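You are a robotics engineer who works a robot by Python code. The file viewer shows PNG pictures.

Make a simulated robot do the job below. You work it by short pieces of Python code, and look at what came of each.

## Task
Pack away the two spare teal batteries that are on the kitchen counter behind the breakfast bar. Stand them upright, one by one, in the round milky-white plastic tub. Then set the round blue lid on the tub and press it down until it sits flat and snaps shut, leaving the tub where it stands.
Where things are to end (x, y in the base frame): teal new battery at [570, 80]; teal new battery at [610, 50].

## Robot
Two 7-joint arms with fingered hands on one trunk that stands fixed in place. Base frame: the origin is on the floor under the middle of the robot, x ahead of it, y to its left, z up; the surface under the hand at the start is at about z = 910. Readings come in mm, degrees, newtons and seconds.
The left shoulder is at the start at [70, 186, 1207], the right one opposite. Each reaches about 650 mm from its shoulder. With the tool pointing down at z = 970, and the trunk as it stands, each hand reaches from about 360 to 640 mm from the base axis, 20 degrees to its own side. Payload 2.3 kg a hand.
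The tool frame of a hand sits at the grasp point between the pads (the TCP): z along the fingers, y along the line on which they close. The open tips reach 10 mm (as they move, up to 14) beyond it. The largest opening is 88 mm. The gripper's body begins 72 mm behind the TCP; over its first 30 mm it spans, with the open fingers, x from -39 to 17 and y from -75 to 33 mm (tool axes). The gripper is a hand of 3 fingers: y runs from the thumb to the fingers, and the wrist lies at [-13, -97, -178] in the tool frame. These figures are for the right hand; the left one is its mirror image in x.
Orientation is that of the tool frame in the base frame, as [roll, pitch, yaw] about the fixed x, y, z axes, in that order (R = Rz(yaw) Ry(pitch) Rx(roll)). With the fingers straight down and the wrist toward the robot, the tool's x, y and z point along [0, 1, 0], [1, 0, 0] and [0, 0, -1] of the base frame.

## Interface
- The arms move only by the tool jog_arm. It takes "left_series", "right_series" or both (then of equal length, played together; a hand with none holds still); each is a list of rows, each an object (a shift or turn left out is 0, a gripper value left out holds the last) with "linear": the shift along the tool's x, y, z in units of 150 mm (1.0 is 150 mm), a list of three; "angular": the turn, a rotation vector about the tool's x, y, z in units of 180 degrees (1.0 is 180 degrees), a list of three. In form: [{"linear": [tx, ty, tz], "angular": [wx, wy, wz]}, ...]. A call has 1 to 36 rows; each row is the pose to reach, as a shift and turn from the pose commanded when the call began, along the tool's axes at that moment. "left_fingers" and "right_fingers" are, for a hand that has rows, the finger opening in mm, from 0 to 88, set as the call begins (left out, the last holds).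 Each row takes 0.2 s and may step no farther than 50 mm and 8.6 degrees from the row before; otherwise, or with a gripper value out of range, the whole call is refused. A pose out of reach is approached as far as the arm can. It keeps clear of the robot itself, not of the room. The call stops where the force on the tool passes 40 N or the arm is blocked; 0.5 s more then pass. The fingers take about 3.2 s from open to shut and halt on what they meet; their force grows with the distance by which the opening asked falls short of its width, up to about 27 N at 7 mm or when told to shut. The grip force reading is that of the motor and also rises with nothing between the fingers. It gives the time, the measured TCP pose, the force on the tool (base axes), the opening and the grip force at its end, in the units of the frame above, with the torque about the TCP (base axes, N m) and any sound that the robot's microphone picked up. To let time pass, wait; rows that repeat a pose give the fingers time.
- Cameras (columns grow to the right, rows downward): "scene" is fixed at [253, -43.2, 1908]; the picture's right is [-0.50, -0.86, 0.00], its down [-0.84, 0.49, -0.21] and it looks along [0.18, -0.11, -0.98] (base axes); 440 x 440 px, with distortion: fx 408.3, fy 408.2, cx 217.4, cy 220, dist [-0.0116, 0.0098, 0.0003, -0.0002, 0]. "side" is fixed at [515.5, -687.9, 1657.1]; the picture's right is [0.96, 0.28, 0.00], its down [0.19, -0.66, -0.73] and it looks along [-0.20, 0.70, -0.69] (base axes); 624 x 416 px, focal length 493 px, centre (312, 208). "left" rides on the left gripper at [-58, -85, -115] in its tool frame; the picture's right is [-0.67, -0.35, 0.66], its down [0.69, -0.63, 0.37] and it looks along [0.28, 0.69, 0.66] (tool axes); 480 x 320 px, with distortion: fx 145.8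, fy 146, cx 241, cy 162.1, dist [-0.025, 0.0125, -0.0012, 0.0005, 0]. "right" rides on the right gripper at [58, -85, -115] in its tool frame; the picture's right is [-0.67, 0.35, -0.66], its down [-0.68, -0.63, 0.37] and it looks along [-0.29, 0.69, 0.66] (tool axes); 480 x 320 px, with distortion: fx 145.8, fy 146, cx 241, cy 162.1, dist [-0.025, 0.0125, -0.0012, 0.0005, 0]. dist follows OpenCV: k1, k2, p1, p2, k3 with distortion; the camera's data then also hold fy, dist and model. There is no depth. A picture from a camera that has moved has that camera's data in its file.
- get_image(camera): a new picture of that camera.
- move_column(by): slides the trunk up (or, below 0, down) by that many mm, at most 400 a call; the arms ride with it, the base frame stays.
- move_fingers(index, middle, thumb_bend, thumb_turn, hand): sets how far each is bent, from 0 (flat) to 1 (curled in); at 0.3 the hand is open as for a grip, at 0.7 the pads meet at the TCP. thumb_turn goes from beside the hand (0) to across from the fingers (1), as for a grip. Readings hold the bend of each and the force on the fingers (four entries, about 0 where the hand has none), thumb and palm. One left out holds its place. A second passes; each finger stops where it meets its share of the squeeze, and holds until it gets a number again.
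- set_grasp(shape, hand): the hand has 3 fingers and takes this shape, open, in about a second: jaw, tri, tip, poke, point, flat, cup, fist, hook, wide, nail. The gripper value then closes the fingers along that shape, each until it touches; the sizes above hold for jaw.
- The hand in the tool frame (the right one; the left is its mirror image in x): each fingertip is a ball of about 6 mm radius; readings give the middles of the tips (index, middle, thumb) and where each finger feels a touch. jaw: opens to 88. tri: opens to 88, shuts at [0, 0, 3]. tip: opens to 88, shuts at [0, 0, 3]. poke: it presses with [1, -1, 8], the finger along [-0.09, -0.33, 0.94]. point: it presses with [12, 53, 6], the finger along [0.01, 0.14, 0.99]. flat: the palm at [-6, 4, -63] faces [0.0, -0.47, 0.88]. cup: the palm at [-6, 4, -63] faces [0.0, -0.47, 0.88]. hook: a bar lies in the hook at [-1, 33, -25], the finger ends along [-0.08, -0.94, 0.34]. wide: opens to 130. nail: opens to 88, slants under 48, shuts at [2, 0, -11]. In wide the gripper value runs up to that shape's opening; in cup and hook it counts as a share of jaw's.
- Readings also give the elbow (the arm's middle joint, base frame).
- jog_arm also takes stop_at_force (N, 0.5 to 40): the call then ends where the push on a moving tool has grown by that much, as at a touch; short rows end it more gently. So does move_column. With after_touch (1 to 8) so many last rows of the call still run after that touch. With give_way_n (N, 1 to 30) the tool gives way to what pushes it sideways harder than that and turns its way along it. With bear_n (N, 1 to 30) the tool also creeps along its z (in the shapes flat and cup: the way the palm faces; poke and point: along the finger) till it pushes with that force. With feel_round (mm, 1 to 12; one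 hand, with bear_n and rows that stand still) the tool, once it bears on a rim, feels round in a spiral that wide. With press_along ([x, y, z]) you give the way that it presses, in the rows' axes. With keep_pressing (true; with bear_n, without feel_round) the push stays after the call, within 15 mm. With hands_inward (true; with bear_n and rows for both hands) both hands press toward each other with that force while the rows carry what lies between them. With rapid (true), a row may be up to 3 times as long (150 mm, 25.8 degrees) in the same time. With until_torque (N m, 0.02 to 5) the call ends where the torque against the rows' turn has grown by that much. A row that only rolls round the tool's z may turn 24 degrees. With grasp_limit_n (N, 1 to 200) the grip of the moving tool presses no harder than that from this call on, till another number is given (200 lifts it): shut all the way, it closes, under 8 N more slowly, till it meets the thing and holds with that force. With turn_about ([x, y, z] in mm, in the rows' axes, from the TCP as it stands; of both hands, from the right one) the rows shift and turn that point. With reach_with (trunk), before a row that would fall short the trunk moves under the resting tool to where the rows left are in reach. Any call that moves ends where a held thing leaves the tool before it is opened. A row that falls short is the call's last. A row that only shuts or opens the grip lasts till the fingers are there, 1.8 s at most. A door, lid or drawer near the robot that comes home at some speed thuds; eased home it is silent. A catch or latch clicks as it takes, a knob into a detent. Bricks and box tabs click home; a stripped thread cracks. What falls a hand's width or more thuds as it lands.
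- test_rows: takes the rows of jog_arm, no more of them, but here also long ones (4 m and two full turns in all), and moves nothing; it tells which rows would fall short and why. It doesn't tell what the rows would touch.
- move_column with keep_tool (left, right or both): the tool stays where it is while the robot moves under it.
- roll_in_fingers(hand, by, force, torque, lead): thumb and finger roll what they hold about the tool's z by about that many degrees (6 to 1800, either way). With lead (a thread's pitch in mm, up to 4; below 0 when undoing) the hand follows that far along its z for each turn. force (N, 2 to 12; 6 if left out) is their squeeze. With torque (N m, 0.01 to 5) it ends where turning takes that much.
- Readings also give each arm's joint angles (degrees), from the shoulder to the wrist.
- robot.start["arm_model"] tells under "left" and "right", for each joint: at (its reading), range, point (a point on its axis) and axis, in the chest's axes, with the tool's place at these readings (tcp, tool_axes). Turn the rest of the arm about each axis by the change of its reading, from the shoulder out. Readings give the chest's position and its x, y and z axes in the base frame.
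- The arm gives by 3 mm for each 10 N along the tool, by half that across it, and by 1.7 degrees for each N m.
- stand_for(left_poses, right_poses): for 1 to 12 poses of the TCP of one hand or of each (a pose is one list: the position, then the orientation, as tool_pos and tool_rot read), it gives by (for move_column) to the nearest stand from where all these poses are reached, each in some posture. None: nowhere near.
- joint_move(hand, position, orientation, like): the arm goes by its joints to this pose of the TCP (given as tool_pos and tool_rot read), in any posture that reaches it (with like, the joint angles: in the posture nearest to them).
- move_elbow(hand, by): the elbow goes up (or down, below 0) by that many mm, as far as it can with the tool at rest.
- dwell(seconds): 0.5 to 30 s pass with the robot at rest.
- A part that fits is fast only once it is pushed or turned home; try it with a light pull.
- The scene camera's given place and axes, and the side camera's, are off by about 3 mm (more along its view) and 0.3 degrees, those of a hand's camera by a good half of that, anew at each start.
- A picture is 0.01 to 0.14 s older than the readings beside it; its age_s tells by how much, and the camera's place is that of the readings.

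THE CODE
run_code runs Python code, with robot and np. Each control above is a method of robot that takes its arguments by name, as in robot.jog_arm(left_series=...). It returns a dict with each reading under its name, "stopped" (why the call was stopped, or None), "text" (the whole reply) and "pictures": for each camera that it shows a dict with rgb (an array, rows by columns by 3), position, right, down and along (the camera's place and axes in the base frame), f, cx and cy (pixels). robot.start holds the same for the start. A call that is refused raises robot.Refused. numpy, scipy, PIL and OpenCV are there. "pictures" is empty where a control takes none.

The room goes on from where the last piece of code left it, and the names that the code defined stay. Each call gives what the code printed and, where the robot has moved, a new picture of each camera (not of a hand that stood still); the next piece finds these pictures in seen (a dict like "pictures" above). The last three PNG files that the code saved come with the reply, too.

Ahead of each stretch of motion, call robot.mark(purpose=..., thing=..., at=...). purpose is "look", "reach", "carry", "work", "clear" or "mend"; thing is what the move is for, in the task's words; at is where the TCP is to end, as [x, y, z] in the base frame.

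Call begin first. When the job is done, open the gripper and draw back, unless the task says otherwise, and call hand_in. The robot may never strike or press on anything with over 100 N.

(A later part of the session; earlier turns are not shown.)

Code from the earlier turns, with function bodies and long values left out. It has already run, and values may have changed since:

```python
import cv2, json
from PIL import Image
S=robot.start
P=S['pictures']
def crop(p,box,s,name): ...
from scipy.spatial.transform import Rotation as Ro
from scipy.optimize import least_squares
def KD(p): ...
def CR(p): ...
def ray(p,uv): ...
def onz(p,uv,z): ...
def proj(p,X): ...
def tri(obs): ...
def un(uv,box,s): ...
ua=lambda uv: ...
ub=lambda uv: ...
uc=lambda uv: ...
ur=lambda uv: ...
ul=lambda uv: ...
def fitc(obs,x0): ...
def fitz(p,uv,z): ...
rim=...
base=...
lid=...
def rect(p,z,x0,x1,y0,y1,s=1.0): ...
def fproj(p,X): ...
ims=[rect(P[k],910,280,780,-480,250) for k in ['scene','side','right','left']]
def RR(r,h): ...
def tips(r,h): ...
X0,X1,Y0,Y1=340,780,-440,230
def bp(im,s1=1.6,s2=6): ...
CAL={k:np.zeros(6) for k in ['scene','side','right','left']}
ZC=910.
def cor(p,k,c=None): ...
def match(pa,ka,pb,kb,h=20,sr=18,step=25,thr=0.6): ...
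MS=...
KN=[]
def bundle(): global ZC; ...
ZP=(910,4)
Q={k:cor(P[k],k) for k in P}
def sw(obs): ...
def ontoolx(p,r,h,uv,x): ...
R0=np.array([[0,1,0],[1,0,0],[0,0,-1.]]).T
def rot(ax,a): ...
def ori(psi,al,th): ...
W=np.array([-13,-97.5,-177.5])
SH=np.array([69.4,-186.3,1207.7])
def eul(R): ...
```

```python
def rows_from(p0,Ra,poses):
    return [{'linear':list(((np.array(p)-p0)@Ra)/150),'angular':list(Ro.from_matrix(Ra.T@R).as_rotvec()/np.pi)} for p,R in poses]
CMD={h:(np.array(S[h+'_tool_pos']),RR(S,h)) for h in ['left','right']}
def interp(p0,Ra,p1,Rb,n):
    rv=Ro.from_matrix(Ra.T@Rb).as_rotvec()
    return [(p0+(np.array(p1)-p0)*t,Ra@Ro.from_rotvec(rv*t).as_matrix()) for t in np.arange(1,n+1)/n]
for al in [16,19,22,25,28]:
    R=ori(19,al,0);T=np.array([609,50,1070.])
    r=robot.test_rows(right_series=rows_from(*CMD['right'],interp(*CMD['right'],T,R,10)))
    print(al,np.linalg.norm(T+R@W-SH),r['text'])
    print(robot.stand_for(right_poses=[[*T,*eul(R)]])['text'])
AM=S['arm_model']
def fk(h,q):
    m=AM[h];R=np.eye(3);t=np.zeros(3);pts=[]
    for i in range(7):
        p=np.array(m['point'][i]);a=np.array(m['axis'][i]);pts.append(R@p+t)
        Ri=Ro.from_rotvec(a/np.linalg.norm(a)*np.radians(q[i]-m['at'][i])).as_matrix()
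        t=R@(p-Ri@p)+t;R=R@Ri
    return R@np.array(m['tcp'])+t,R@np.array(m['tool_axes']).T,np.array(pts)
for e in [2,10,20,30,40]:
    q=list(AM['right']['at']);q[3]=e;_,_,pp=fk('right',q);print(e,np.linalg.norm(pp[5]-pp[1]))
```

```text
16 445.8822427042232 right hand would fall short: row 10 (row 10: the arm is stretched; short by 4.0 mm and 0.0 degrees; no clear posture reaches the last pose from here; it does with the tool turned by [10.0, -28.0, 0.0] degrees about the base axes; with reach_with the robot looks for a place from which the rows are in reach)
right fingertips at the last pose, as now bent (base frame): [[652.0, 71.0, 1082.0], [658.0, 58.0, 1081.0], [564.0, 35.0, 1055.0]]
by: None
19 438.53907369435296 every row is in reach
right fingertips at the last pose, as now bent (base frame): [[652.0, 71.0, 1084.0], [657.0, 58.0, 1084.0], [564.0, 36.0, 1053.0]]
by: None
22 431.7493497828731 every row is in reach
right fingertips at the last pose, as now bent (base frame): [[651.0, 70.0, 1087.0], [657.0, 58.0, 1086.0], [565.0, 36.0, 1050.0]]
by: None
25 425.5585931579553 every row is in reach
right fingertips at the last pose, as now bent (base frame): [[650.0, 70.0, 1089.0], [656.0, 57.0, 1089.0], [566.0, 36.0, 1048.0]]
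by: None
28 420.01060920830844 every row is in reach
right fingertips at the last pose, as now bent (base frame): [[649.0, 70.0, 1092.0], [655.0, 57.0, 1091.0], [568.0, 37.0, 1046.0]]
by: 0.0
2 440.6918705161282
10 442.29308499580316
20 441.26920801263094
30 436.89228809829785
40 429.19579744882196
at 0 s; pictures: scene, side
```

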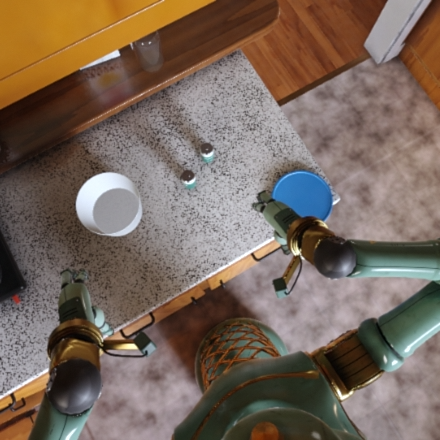

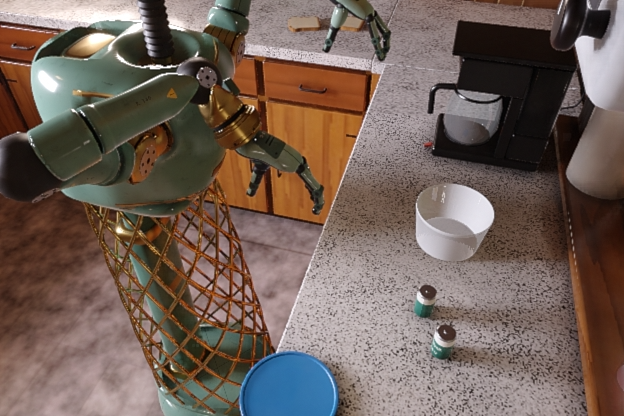

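```python
from scipy.ndimage import gaussian_filter1d
L=dict(S); HIST=[]
def pose(h): return np.array(L[h+'_tool_pos'],float),RR(L,h)
def path(h,wps,v=32,w=7.0,sm=18,nmin=3,start=None):
    p0,Ra=pose(h) if start is None else start
    pts=[(p0,Ra)]
    for p,R in wps:
        a,Rp=pts[-1]; R=Rp if R is None else R
        n=int(max(np.linalg.norm(np.array(p)-a),np.degrees(Ro.from_matrix(Rp.T@R).magnitude())*v/w,2))
        pts+=interp(a,Rp,p,R,n)
    X=np.array([p for p,_ in pts]);q=Ro.from_matrix(np.array([R for _,R in pts])).as_quat()
    for i in range(1,len(q)):
        if q[i]@q[i-1]<0:q[i]*=-1
    Z=np.c_[X,q];N=len(Z)
    if len(wps)>1 and sm:
        m=min(N-1,4*sm);E=np.vstack([2*Z[0]-Z[m:0:-1],Z,2*Z[-1]-Z[-2:-m-2:-1]]);E=gaussian_filter1d(E,sm,axis=0,mode='nearest')[m:m+N];E[0]=Z[0];E[-1]=Z[-1];Z=E
    n=max(nmin,int(np.ceil(N/v))+2)
    sp=np.minimum(1,np.minimum(np.arange(1,n+1),np.arange(n,0,-1))/3.);s=np.cumsum(sp)/sp.sum()*(N-1)
    Zs=np.array([np.interp(s,np.arange(N),Z[:,k]) for k in range(7)]).T
    return [(z[:3],Ro.from_quat(z[3:]).as_matrix()) for z in Zs]
def show(r,h):
    print('t',r['clock'],'stopped',r['stopped'])
    for k in r:
        if k.startswith(h+'_') or k in('chest position',) or not(k.startswith(('left','right','chest','trunk')) or k in('text','pictures','clock','stopped')): print('  ',k,r[k])
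def upd(r,h=None):
    L.update({k:v for k,v in r.items() if k!='pictures'}); HIST.append(r)
    if h: show(r,h)
    return r
def go(h,wps,f=None,test=False,v=32,w=7.0,sm=18,nmin=3,hold=0,quiet=False,**kw):
    ps=path(h,wps,v,w,sm,nmin); rows=rows_from(*pose(h),ps+[ps[-1]]*hold)
    t=robot.test_rows(**{h+'_series':rows})['text']
    if test or 'every row is in reach' not in t:
        print(len(rows),t)
        if not test: raise RuntimeError('not in reach')
        return
    a={h+'_series':rows}
    if f is not None:a[h+'_fingers']=f
    return upd(robot.jog_arm(**a,**kw),None if quiet else h)
def grip(h,f,n=1,**kw):
    return upd(robot.jog_arm(**{h+'_series':[{'linear':[0,0,0]}]*n,h+'_fingers':f},**kw),h)
B1=np.array([563.2,-128.3]);B2=np.array([600.7,-202.7])
Rg=ori(45,13,-34); g=np.array([-1.5,0,6.])
G1=np.r_[B1,946]-Rg@g
print(G1,eul(Rg))
robot.mark(purpose='reach',thing='first teal battery',at=[float(x) for x in G1])
upd(robot.move_column(by=-95),'right')
r=go('right',[(G1+[-25,0,85],Rg),(G1+[0,0,48],Rg)],f=62)
```

```text
[ 559.29 -125.71  950.03] [164.44  33.02 126.37]
t 1.7 stopped None
   right_tool_pos [329.9, -192.2, 1086.8]
   right_tool_rot [-179.9, -0.1, 90.2]
   right_force [-0.5, 0.9, 0.1]
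   right_wrist_torque [0.05, 0.01, 0.01]
   right_grip_width 87.9
   right_grip_force 0.1
   right_shape jaw
   right_bend [0.3, 0.3, 0.3, 0.97]
   right_finger forces [0.0, 0.0, 0.1, 0.0, 0.0, 0.0]
   right_fingertips [[5.1, 49.0, 2.6], [-8.4, 49.7, 3.3], [-0.4, -50.0, 1.4]]
   right_joint angles [170.2, 60.0, 48.2, 131.8, -76.5, -74.8, 62.3]
   right_elbow [106.8, -377.7, 1237.2]
   chest position [2.6, -0.4, 1112.3]
t 5.2 stopped None
   right_tool_pos [557.7, -126.0, 999.1]
   right_tool_rot [164.5, 33.1, 125.8]
   right_force [-0.3, -0.2, 1.2]
   right_wrist_torque [0.0, -0.02, 0.0]
   right_grip_width 63.2
   right_grip_force 0.2
   right_shape jaw
   right_bend [0.42, 0.42, 0.41, 0.99]
   right_finger forces [0.0, 0.0, 0.0, 0.0, 0.1, 0.0]
   right_fingertips [[5.2, 36.9, 4.8], [-8.9, 37.3, 3.2], [0.3, -36.7, 2.4]]
   right_joint angles [118.8, 32.5, 52.8, 95.2, -132.8, -34.6, 43.7]
   right_elbow [252.8, -288.2, 1197.7]
   chest position [3.6, -0.9, 1111.0]
at 5 s; pictures: scene, right, left, side
```

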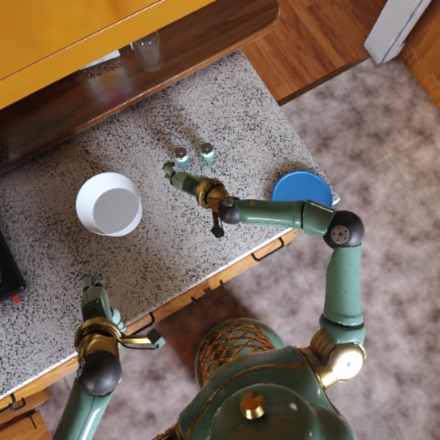

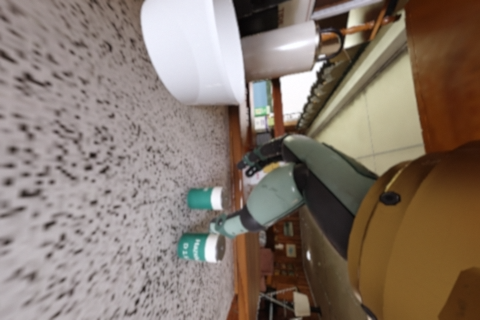

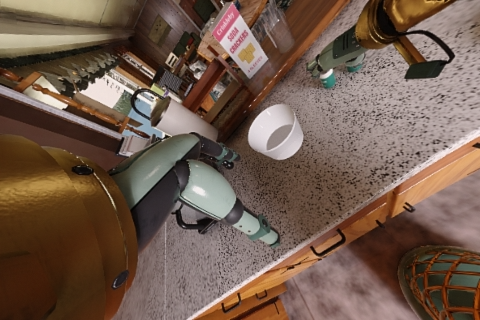

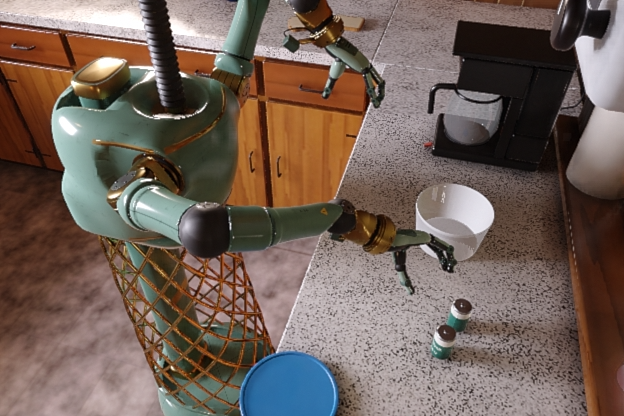

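```python
print(r['text'])
ps=path('right',[(G1+[-25,0,85],Rg),(G1+[0,0,48],Rg)],start=(np.array(HIST[0]['right_tool_pos']),RR(HIST[0],'right')))
print(np.array([p for p,_ in ps]))
P1=dict(seen);L1=dict(L)
print(r['pictures'].keys())
MS+= [match(P['scene'],'scene',P1['right'],'right'),match(P['scene'],'scene',P1['left'],'left'),match(P['side'],'side',P1['right'],'right'),match(P['side'],'side',P1['left'],'left')]
bundle()
def circ(c,z,rad,n=60):
    a=np.linspace(0,2*np.pi,n);return np.c_[c[0]+rad*np.cos(a),c[1]+rad*np.sin(a),np.full(n,z)]
def ov(p,k,box,s,name,pts=(),col=(255,0,0)):
    im=Image.fromarray(p['rgb']).crop(box); im=np.array(im.resize((im.width*s,im.height*s),Image.BICUBIC))
    for X in pts:
        for u in (fproj(cor(p,k),X)+.5-box[:2])*s-.5: cv2.circle(im,(int(round(u[0])),int(round(u[1]))),1 if len(X)>5 else 3,col,-1)
    if name: Image.fromarray(im).save(name)
    return im
TC=np.array([588.5,65.5])
pts=[circ(B1,967,16.5,20),circ(B2,967,16.5,20),circ(B2,910,16.5,20),circ(TC,996,74.5),circ(TC,910,61),tips(L,'right')]
ov(P1['scene'],'scene',(70,130,240,245),7,'a.png',pts);ov(P1['side'],'side',(380,175,510,370),6,'b.png',pts);ov(P1['right'],'right',(130,0,290,280),5,'c.png',pts);
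```

```text
clock: 5.2
left_tool_pos: [356.7, 125.2, 1165.3]
left_tool_rot: [180.0, -0.1, 90.1]
left_force: [1.0, -0.8, 0.6]
left_wrist_torque: [-0.01, -0.03, 0.01]
left_grip_width: 87.9
left_grip_force: 0.1
left_shape: jaw
left_bend: [0.3, 0.3, 0.3, 0.97]
left_finger forces: [0.0, 0.0, 0.0, 0.0, 0.0, 0.0]
left_fingertips: [[-5.0, 49.5, 2.0], [9.4, 50.4, 2.5], [0.4, -50.0, 1.0]]
left_joint angles: [170.3, 33.2, 51.8, 106.2, -57.9, -72.0, 55.6]
left_elbow: [118.8, 297.1, 1306.8]
right_tool_pos: [557.7, -126.0, 999.1]
right_tool_rot: [164.5, 33.1, 125.8]
right_force: [-0.3, -0.2, 1.2]
right_wrist_torque: [0.0, -0.02, 0.0]
right_grip_width: 63.2
right_grip_force: 0.2
right_shape: jaw
right_bend: [0.42, 0.42, 0.41, 0.99]
right_finger forces: [0.0, 0.0, 0.0, 0.0, 0.1, 0.0]
right_fingertips: [[5.2, 36.9, 4.8], [-8.9, 37.3, 3.2], [0.3, -36.7, 2.4]]
right_joint angles: [118.8, 32.5, 52.8, 95.2, -132.8, -34.6, 43.7]
right_elbow: [252.8, -288.2, 1197.7]
right joints allow a turn about the tool's z of: [130.0, -10.0]
trunk travel left (down, up): [-670.0, 170.0]
chest position: [3.6, -0.9, 1111.0]
chest axes: [[1.0, 0.0, -0.0044], [0.0, 1.0, 0.0001], [0.0044, -0.0001, 1.0]]
[[ 337.93 -189.59 1084.77]
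 [ 353.98 -184.37 1080.7 ]
 [ 378.06 -176.53 1074.6 ]
 [ 402.14 -168.7  1068.5 ]
 [ 426.22 -160.86 1062.4 ]
 [ 450.3  -153.03 1056.3 ]
 [ 474.38 -145.2  1050.2 ]
 [ 498.45 -137.38 1044.08]
 [ 521.97 -130.12 1036.61]
 [ 542.22 -126.26 1021.2 ]
 [ 553.73 -125.76 1006.07]
 [ 559.29 -125.71  998.03]]
dict_keys([])
scene right 80 [-0.92 -0.33]
scene left 159 [ 0.18 -0.8 ]
side right 62 [-0.87 -0.27]
side left 135 [ 0.29 -0.76]
{'scene': array([-2.28,  5.77,  5.35, -0.23,  0.31,  0.07]), 'side': array([-1.4 , -2.61,  3.64,  0.02, -0.03, -0.06]), 'right': array([ 1.53,  0.6 ,  0.8 ,  0.16, -0.2 , -0.04]), 'left': array([ 2.39,  0.17,  2.43, -0.01, -0.3 ,  0.08])} 911.7581977903217 sd z 1.004665066837419 med res 0.15660047249210665
at 5 s; pictures: a.png, b.png, c.png
```

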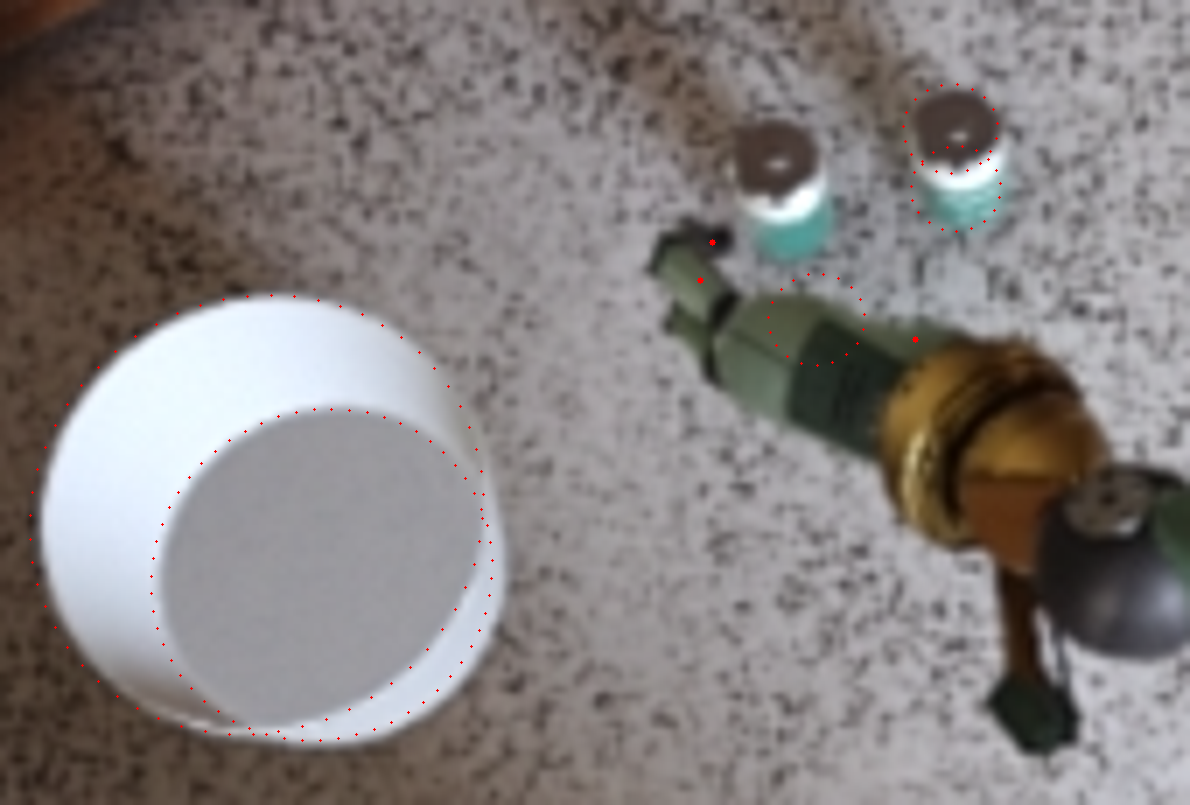

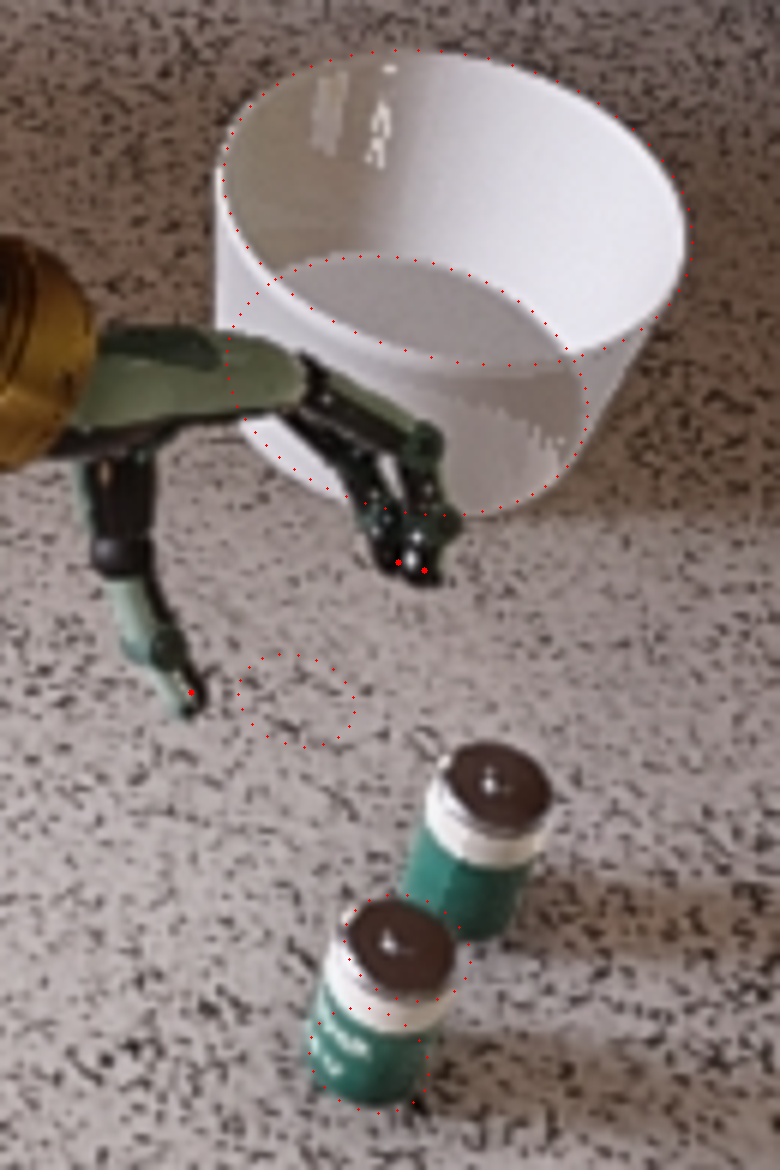

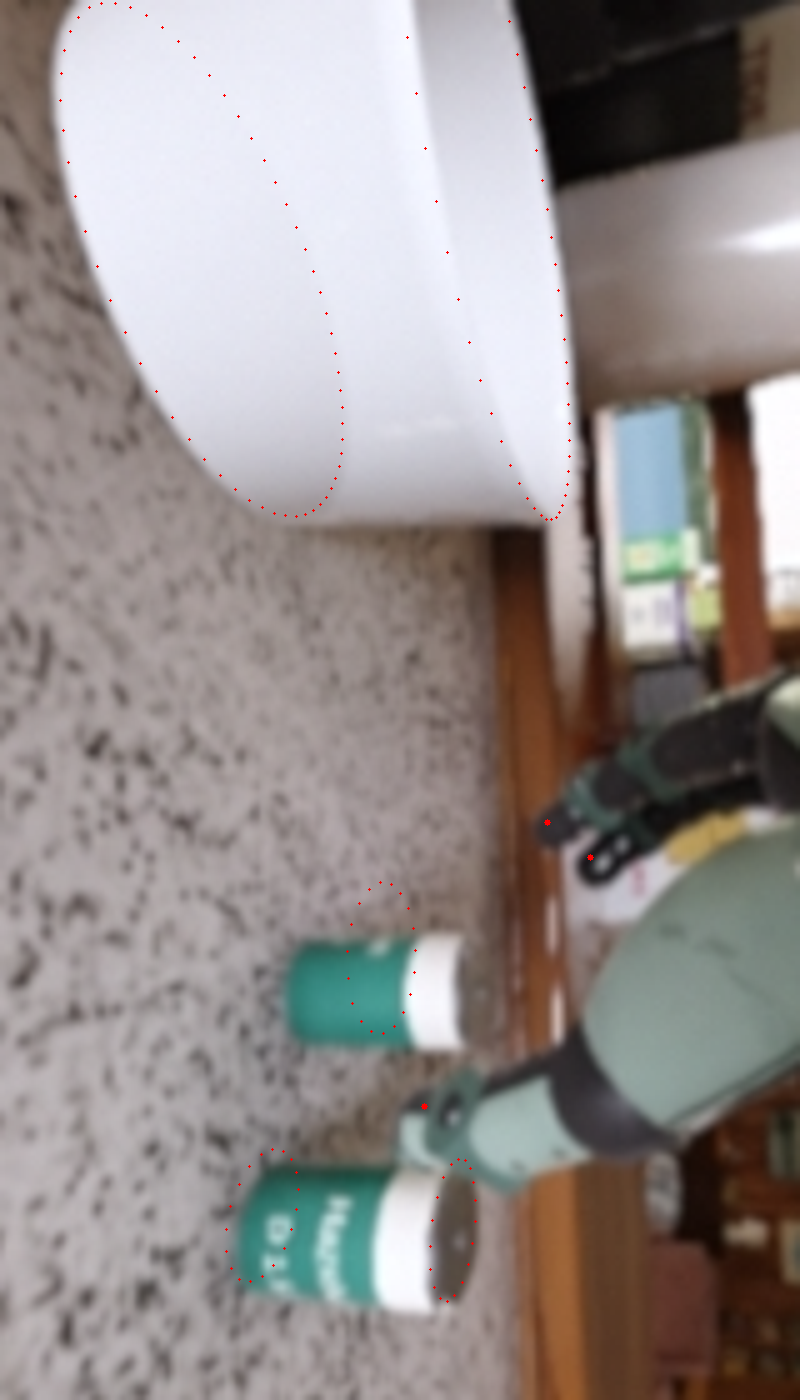

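```python
NU={}; PP=np.zeros(1)
def cor(p,k,c=None,pp=None):
    c=(CAL[k]+NU.get(id(p),0)) if c is None else c
    pp=PP[0] if pp is None else pp
    R=CR(p); q=dict(p); q['position']=np.array(p['position'])+c[:3]@R
    R2=Ro.from_rotvec(np.radians(c[3:])).as_matrix()@R
    q['right'],q['down'],q['along']=R2; q['cx']=p['cx']+pp;q['cy']=p['cy']+pp; return q
def bundle():
    global ZC
    ks=list(CAL); ms=[m for m in MS if m is not None]
    ids=list({id(m[i]) for m in ms for i in (0,3) if m[i+1] in('left','right')})
    def r(x):
        c={k:x[6*i:6*i+6] for i,k in enumerate(ks+ids)};z=x[-1];o=[]
        cc=lambda p,k:cor(p,k,c[k]+c.get(id(p),0),x[-2])
        for pa,ka,ua_,pb,kb,ub_ in ms:
            o.append((onz(cc(pa,ka),ua_,z)-onz(cc(pb,kb),ub_,z))[:,:2].ravel()/0.6)
        for p,k,uv,X,s in KN: o.append((fproj(cc(p,k),X)-uv).ravel()/s)
        o=np.concatenate(o); o=o/(1+o*o/2)**.25
        pr=[c[k]/(np.array([3,3,5,.3,.3,.3])*(1 if k in('scene','side') else .55)) for k in ks]+[c[i]/np.array([.8,.8,.8,.1,.1,.1]) for i in ids]
        return np.concatenate([o,*pr,[(z-ZP[0])/ZP[1],x[-2]/.5]])
    s=least_squares(r,np.r_[np.concatenate([CAL[k] for k in ks]+[NU.get(i,np.zeros(6)) for i in ids]),PP[0],ZC],jac='3-point')
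    for i,k in enumerate(ks+ids): (CAL if i<4 else NU)[k]=s.x[6*i:6*i+6]
    ZC=s.x[-1];PP[0]=s.x[-2]; cov=np.linalg.inv(s.jac.T@s.jac)
    print(CAL,list(NU.values()),PP,ZC,'sd z',cov[-1,-1]**.5,'med res',np.median(abs(s.fun)))
t0r,t0l,t1=tips(S,'right'),tips(S,'left'),tips(L1,'right')
KN=[(P['side'],'side',un([(882,915),(427,788)],(190,80),7),t0r[1:],1.0),(P['side'],'side',un([(650,466),(212,397)],(300,0),8),t0l[[0,2]],1.0),
    (P1['side'],'side',un([(392,558),(421,568),(188,697)],(380,175),6),t1,1.0)]
bundle()
Q={k:cor(P[k],k) for k in P};Q1={k:cor(P1[k],k) for k in P1}
rim1=[(Q1['right'],un([(515,15),(545,150),(570,320),(576,440),(565,512),(415,30),(440,190),(490,380)],(130,0),5))]
print('rim',fitc(sw(rim)+rim1,[590,65,990,75]));print('base',fitc(sw(base),[590,65,910,60])[0]);print('lid',fitc(sw(lid),[390,-350,920,75])[0])
print('bat1',tri([(Q1['scene'],un((775,159),(70,130),7)),(Q1['side'],un((497,785),(380,175),6)),(Q1['right'],un((477,992),(130,0),5))]))
print('bat2',tri([(Q1['scene'],un((957,129),(70,130),7)),(Q1['side'],un((401,946),(380,175),6)),(Q1['right'],un((452,1238),(130,0),5)),(Q['right'],ur((583,579))),(Q['left'],ul((748,131)))]))
```

```text
{'scene': array([-1.63,  1.84,  3.05, -0.09,  0.45,  0.1 ]), 'side': array([-0.87, -1.89,  1.79, -0.09,  0.01, -0.02]), 'right': array([ 1.25, -0.12,  1.51,  0.01, -0.05, -0.07]), 'left': array([ 1.06, -0.9 ,  0.75, -0.02, -0.05,  0.01])} [array([-0.27, -0.06, -0.15, -0.03, -0.05,  0.02]), array([-0.73,  0.36,  0.27, -0.02, -0.08, -0.01]), array([ 0.57,  0.03,  0.28,  0.03,  0.04, -0.05]), array([ 0.98, -0.57, -0.21,  0.01,  0.06,  0.01])] [-0.44] 911.5063712815546 sd z 1.115811231186676 med res 0.19244544144090497
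rim (array([586.09,  62.64, 999.5 ,  73.71]), array([ 1.2 ,  0.11, -1.39,  0.68,  1.46,  1.72, -0.47, -4.32, -0.97, -2.91, -2.58, -0.52, -0.72, -0.85,  1.72,  2.5 ,  0.69, -0.52,  0.97,  0.11, -4.44,
        1.09,  0.19, -0.15, -0.3 , -1.55,  0.35, -0.53, -1.21, -0.33, -2.08,  3.26,  4.19, -0.2 , -1.08,  2.29,  3.92,  0.68]))
base [586.08  63.81 911.24  61.85]
lid [ 379.6  -350.96  918.74   77.02]
bat1 (array([ 621.7 , -143.72,  968.51]), [array([0.07, 0.14]), array([0.12, 0.17]), array([ 0.19, -0.14])])
bat2 (array([ 599.42, -203.76,  967.39]), [array([0.02, 0.36]), array([-0.55,  0.37]), array([ 0.25, -0.09]), array([0.33, 0.12]), array([-0.67,  0.24])])
at 5 s; pictures: none, as the robot has not moved
```

```python
B1=np.array([621.9,-143.6]);B2=np.array([599.6,-203.6]);TC=np.array([587.,64.])
Rg=ori(28,13,-34); g=np.array([-1.5,0,4.5])
G1=np.r_[B1,947]-Rg@g
robot.mark(purpose='reach',thing='first teal battery',at=[float(x) for x in G1])
r=go('right',[(G1+[0,0,47],Rg),(G1,Rg)],v=22,sm=10)
P2=None
```

```text
t 8.1 stopped None
   right_tool_pos [621.1, -139.5, 949.6]
   right_tool_rot [164.4, 33.4, 109.9]
   right_force [-0.2, -0.1, -0.1]
   right_wrist_torque [-0.03, 0.0, 0.01]
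   right_grip_width 63.2
   right_grip_force 0.0
   right_shape jaw
   right_bend [0.42, 0.42, 0.41, 0.99]
   right_finger forces [0.0, 0.0, 0.0, 0.1, 0.0, 0.1]
   right_fingertips [[5.2, 36.9, 4.8], [-8.9, 37.3, 3.2], [0.3, -36.7, 2.4]]
   right_joint angles [104.7, 15.0, 50.3, 64.7, -130.7, -36.7, 51.0]
   right_elbow [292.7, -227.2, 1154.7]
   chest position [4.8, 1.5, 1112.7]
at 8 s; pictures: scene, right, side
```

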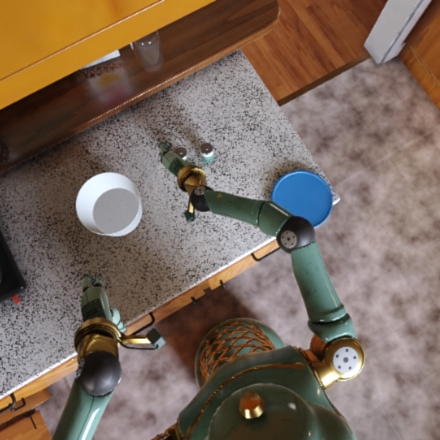

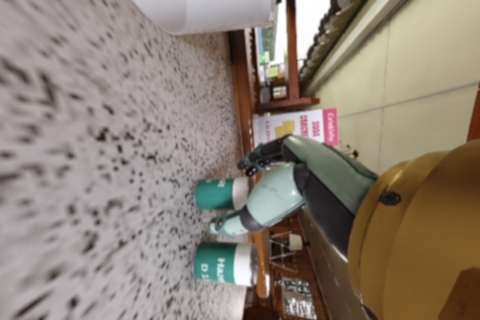

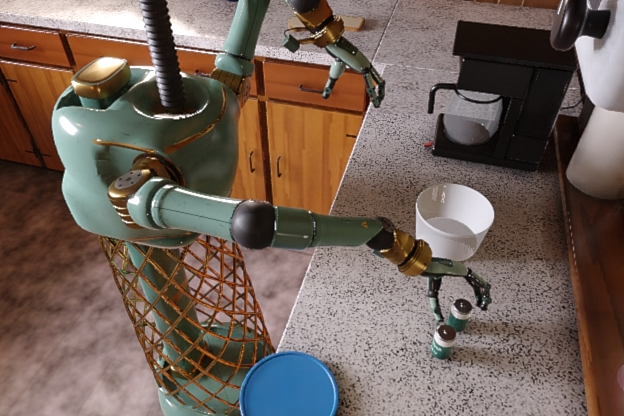

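```python
P2=dict(seen);L2=dict(L)
print(G1,(tips(L,'right')-np.r_[B1,0])@rot('z',28))
pts=[circ(B1,968,16.5,20),circ(B1,911,16.5,20),circ(B2,968,16.5,20),circ(B2,911,16.5,20),tips(L,'right')]
ov(P2['scene'],'scene',(150,130,230,190),10,'a.png',pts);ov(P2['side'],'side',(410,250,510,370),8,'b.png',pts);ov(P2['right'],'right',(180,130,300,300),6,'c.png',pts);
```

```text
[ 619.56 -140.59  949.82] [[ 38.71   5.99 951.16]
 [ 37.13  -4.76 960.3 ]
 [-34.05   2.49 939.27]]
at 8 s; pictures: a.png, b.png, c.png
```

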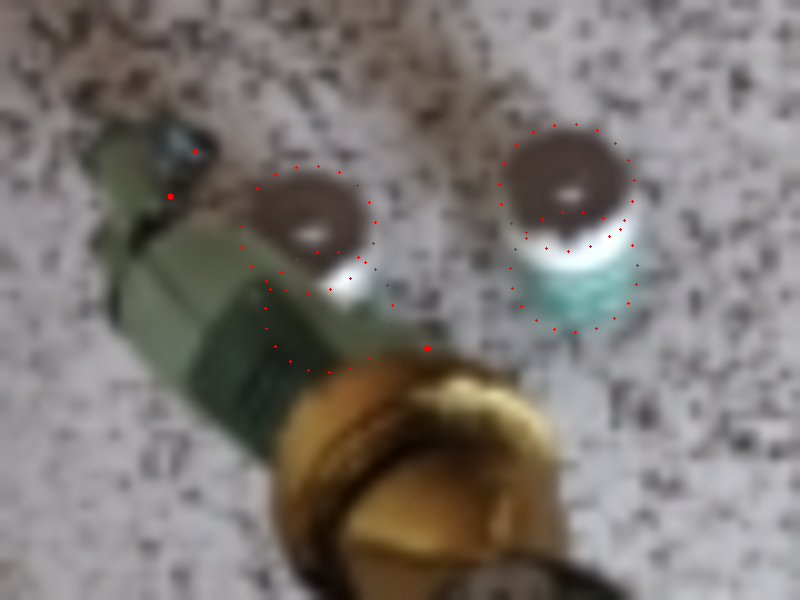

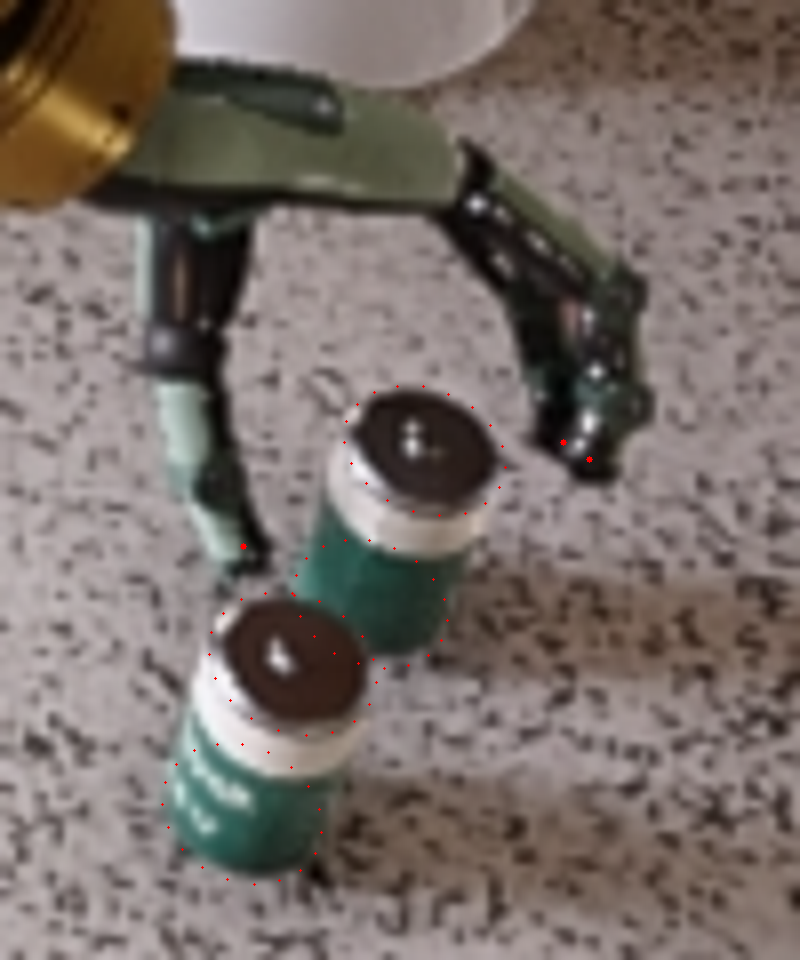

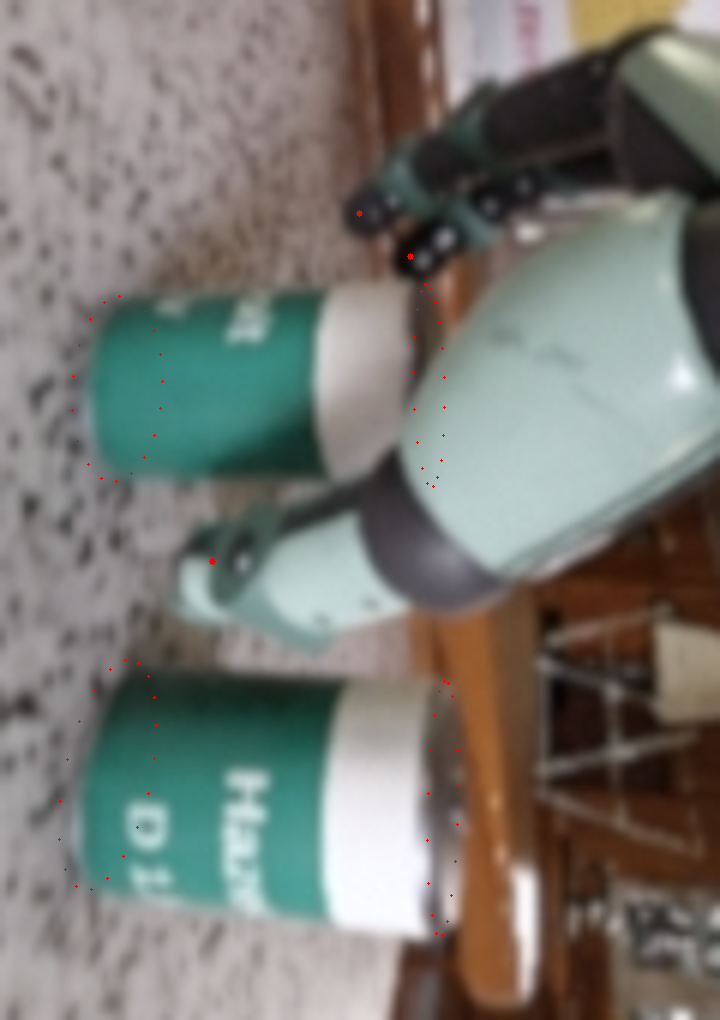

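```python
r=grip('right',0,1,grasp_limit_n=12)
print((tips(L,'right')-np.r_[B1,0])@rot('z',28))
```

```text
t 10.6 stopped None
   right_tool_pos [621.6, -138.6, 948.7]
   right_tool_rot [164.4, 33.4, 109.9]
   right_force [0.1, 0.4, -0.1]
   right_mean force [-0.05, 0.18, 0.01]
   right_wrist_torque [-0.04, 0.03, 0.0]
   right_grip_width 27.2
   right_grip_force 8.7
   right_shape jaw
   right_bend [0.61, 0.58, 0.55, 1.0]
   right_finger forces [4.3, 2.2, 0.1, 0.0, 7.1, 0.1]
   right_fingertips [[5.7, 16.4, 2.9], [-9.0, 19.2, 3.2], [0.2, -22.8, 2.3]]
   right_touch [[2.7, 13.4, 3.0], [-9.1, 15.2, 2.6], [-0.4, -18.2, 3.2]]
   right_joint angles [104.8, 15.1, 50.3, 64.9, -130.7, -36.7, 51.1]
   right_elbow [292.7, -227.2, 1154.7]
   chest position [4.7, 1.5, 1112.7]
[[ 19.29   7.81 946.91]
 [ 20.35  -4.48 955.39]
 [-19.67   3.18 941.62]]
at 11 s; pictures: scene, right, side
```

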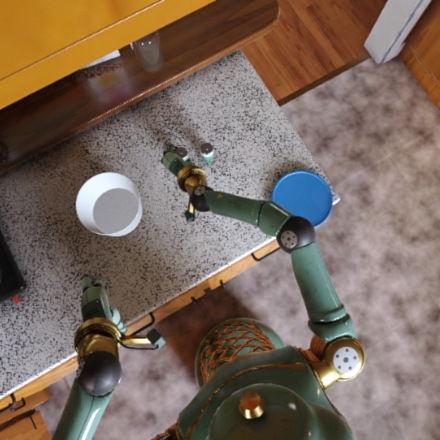

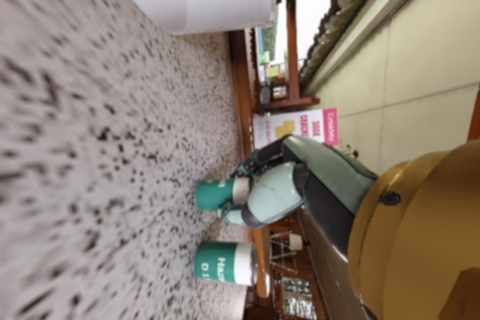

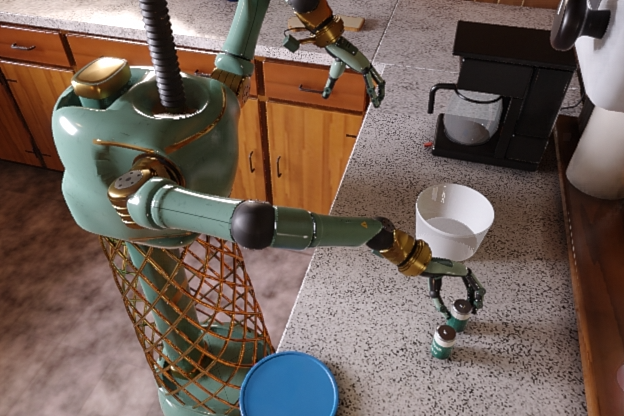

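```python
P3=dict(seen);L3=dict(L)
pg,Rgm=pose('right')
bt=(np.r_[B1+[0,0.7],911.5]-pg)@Rgm; ax_t=Rgm.T@[0,0,1]
print('battery bottom in tool',bt)
Rp=rot('z',28)@Rgm
PB=np.array([608.5,49,913.5])-Rp@bt
print(PB,np.linalg.norm(PB+Rp@W-(SH-[0,0,95])))
rimt=(circ(TC,998.5,73.5,120)-PB)@Rp
vr=pg+rimt@Rgm.T
ov(P3['scene'],'scene',(140,120,230,230),9,'a.png',[vr]);ov(P3['side'],'side',(380,220,520,350),8,'b.png',[vr]);ov(P3['right'],'right',(180,100,380,300),5,'c.png',[vr[np.linalg.norm(vr-P3['right']['position'],axis=1)<130]]);
print(P3['right']['position'],vr[0])
```

```text
battery bottom in tool [ 17.02 -10.1   31.79]
[606.22  52.66 950.7 ] 431.5950673952392
[482.3 -86.4 990.5] [ 674.86 -154.07  996.5 ]
at 11 s; pictures: a.png, b.png, c.png
```

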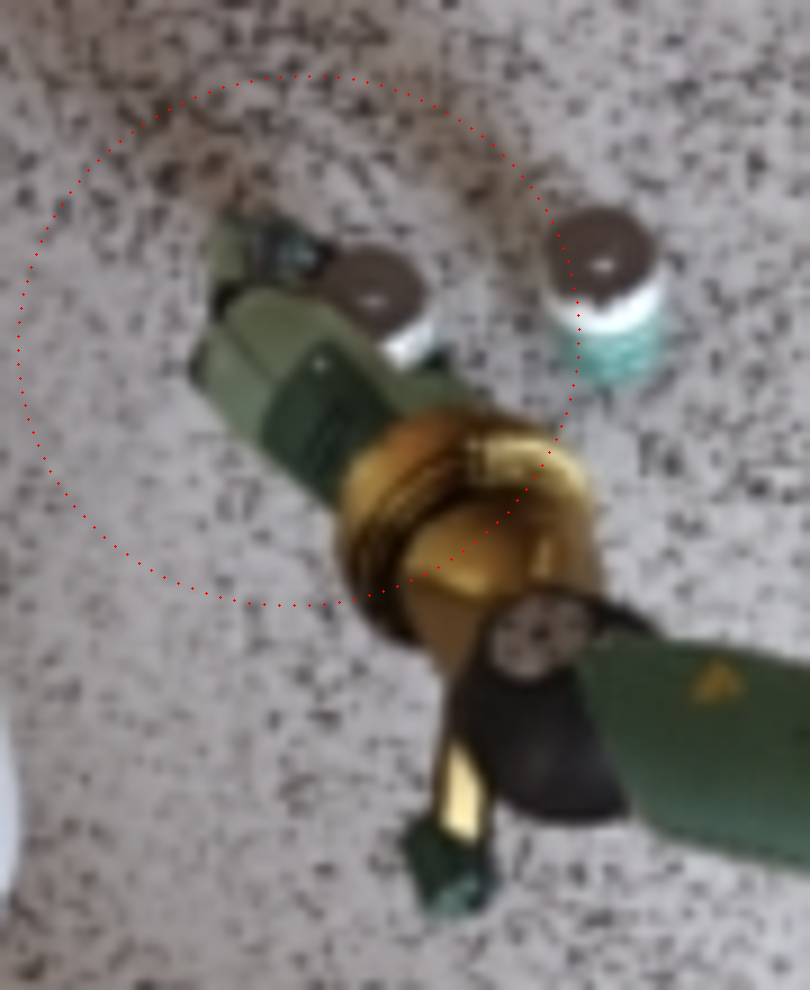

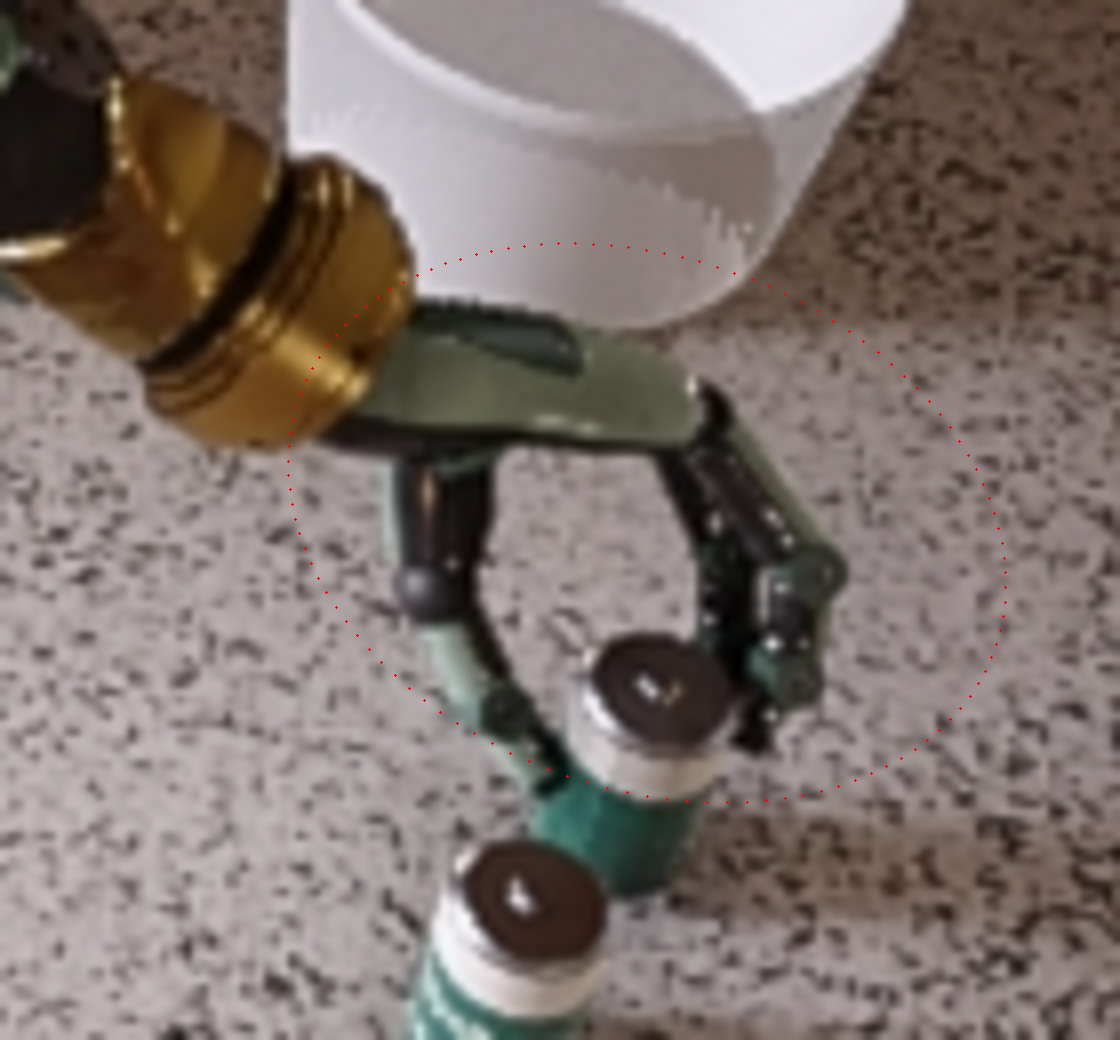

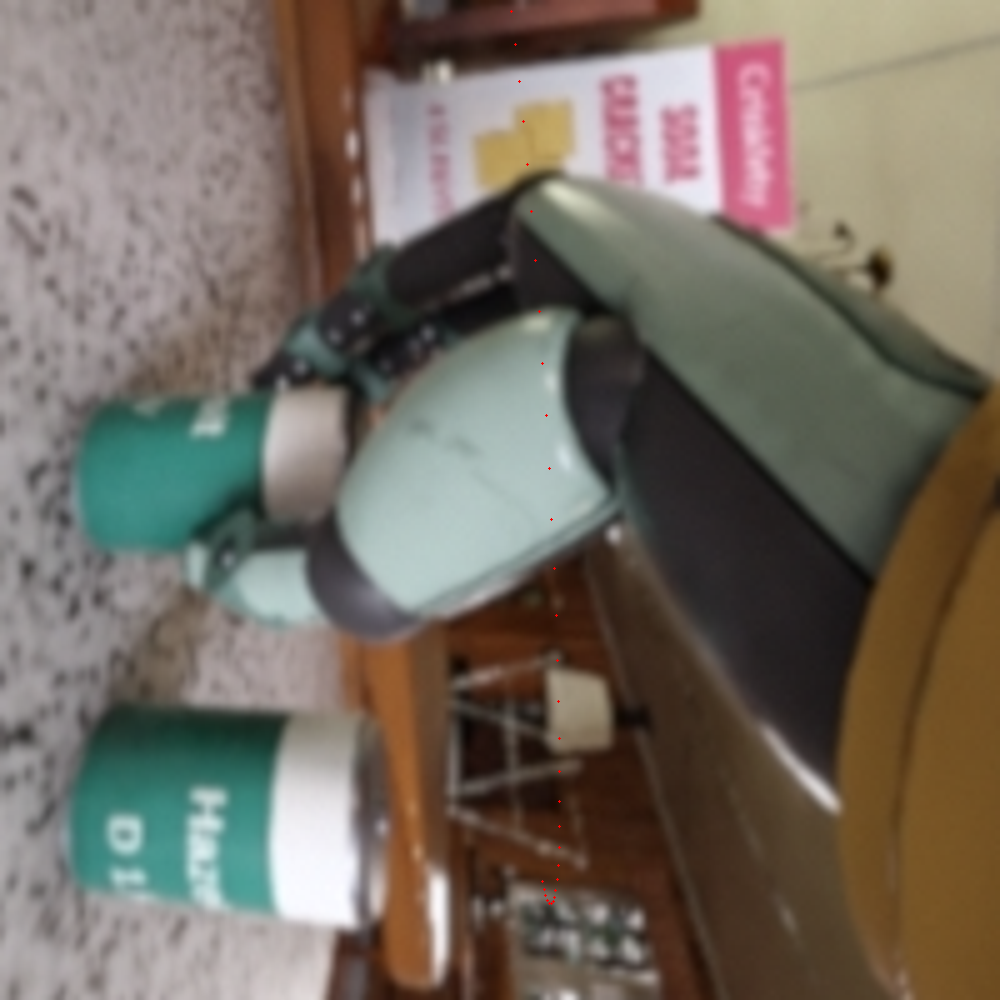

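```python
for a,b in [((600,395),(450,450)),((355,575),(430,590)),((470,460),(438,515))]:
    X,e=tri([(cor(P3['right'],'right'),un(a,(180,100),5)),(cor(P3['side'],'side'),un(b,(380,220),8))])
    t=(X-pg)@Rgm;Xp=PB+Rp@t;print(t,Xp,np.linalg.norm(Xp[:2]-TC),e)
robot.mark(purpose='carry',thing='first teal battery',at=[float(x) for x in PB])
r=go('right',[(np.r_[pg[:2],1056],Rgm),(np.array([601,52,1056]),Rp),(PB+[0,0,32],Rp)],v=32,sm=15)
```

```text
[  1.81 -21.74 -75.16] [ 550.33   47.69 1005.26] 40.13493066063691 [array([-4.16,  5.  ]), array([ 0.74, -2.12])]
[  0.85 -36.69 -43.56] [561.04  30.06 977.02] 42.728355897989196 [array([ 0.4 , -0.58]), array([-0.14,  0.19])]
[  3.78 -27.74 -60.1 ] [554.53  41.57 990.72] 39.46474766889322 [array([-2.66,  3.6 ]), array([ 0.82, -1.44])]
t 14.3 stopped None
   right_tool_pos [605.3, 52.1, 985.7]
   right_tool_rot [164.4, 33.2, 138.1]
   right_force [0.0, 0.4, -1.7]
   right_wrist_torque [0.0, -0.02, 0.01]
   right_grip_width 27.1
   right_grip_force 12.0
   right_shape jaw
   right_bend [0.61, 0.59, 0.55, 1.0]
   right_finger forces [6.6, 3.5, 0.0, 0.0, 10.4, 0.0]
   right_fingertips [[5.7, 16.4, 2.9], [-10.2, 19.4, 2.3], [0.0, -21.4, 2.1]]
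   right_touch [[4.5, 13.3, 2.9], [-9.4, 14.9, 2.6], [0.2, -17.9, 2.8]]
   right_joint angles [102.9, -6.3, 58.9, 45.9, -100.6, -25.1, 10.9]
   right_elbow [292.0, -140.3, 1148.8]
   chest position [6.5, 1.5, 1112.4]
at 14 s; pictures: scene, right, side
```

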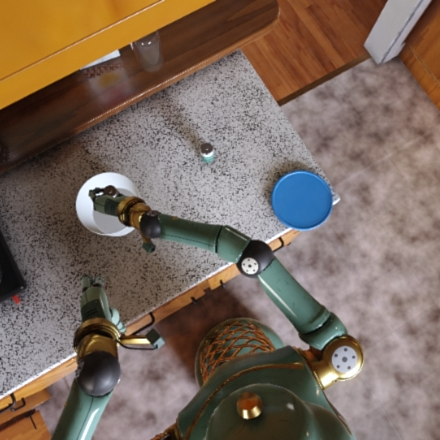

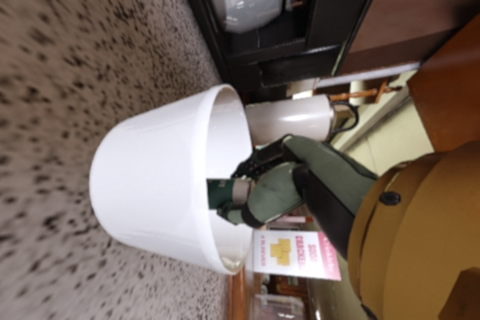

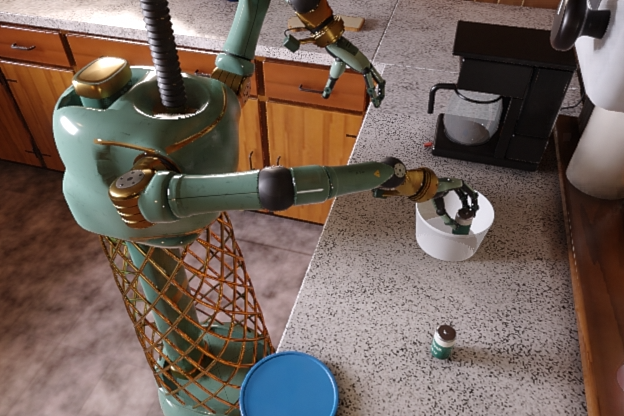

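```python
P4=dict(seen);L4=dict(L)
p,R=pose('right');b=p+R@bt;print(b,R@ax_t)
pts=[circ(b,b[2],16.5,20),circ(b,b[2]+57,16.5,20),circ(TC,998.5,74),circ(TC,911.5,61.5)]
ov(P4['scene'],'scene',(65,160,165,250),9,'a.png',pts);ov(P4['side'],'side',(400,165,510,275),8,'b.png',pts);ov(P4['right'],'right',(80,70,300,290),5,'c.png',pts);
```

```text
[607.5   48.54 948.49] [ 0. -0.  1.]
at 14 s; pictures: a.png, b.png, c.png
```

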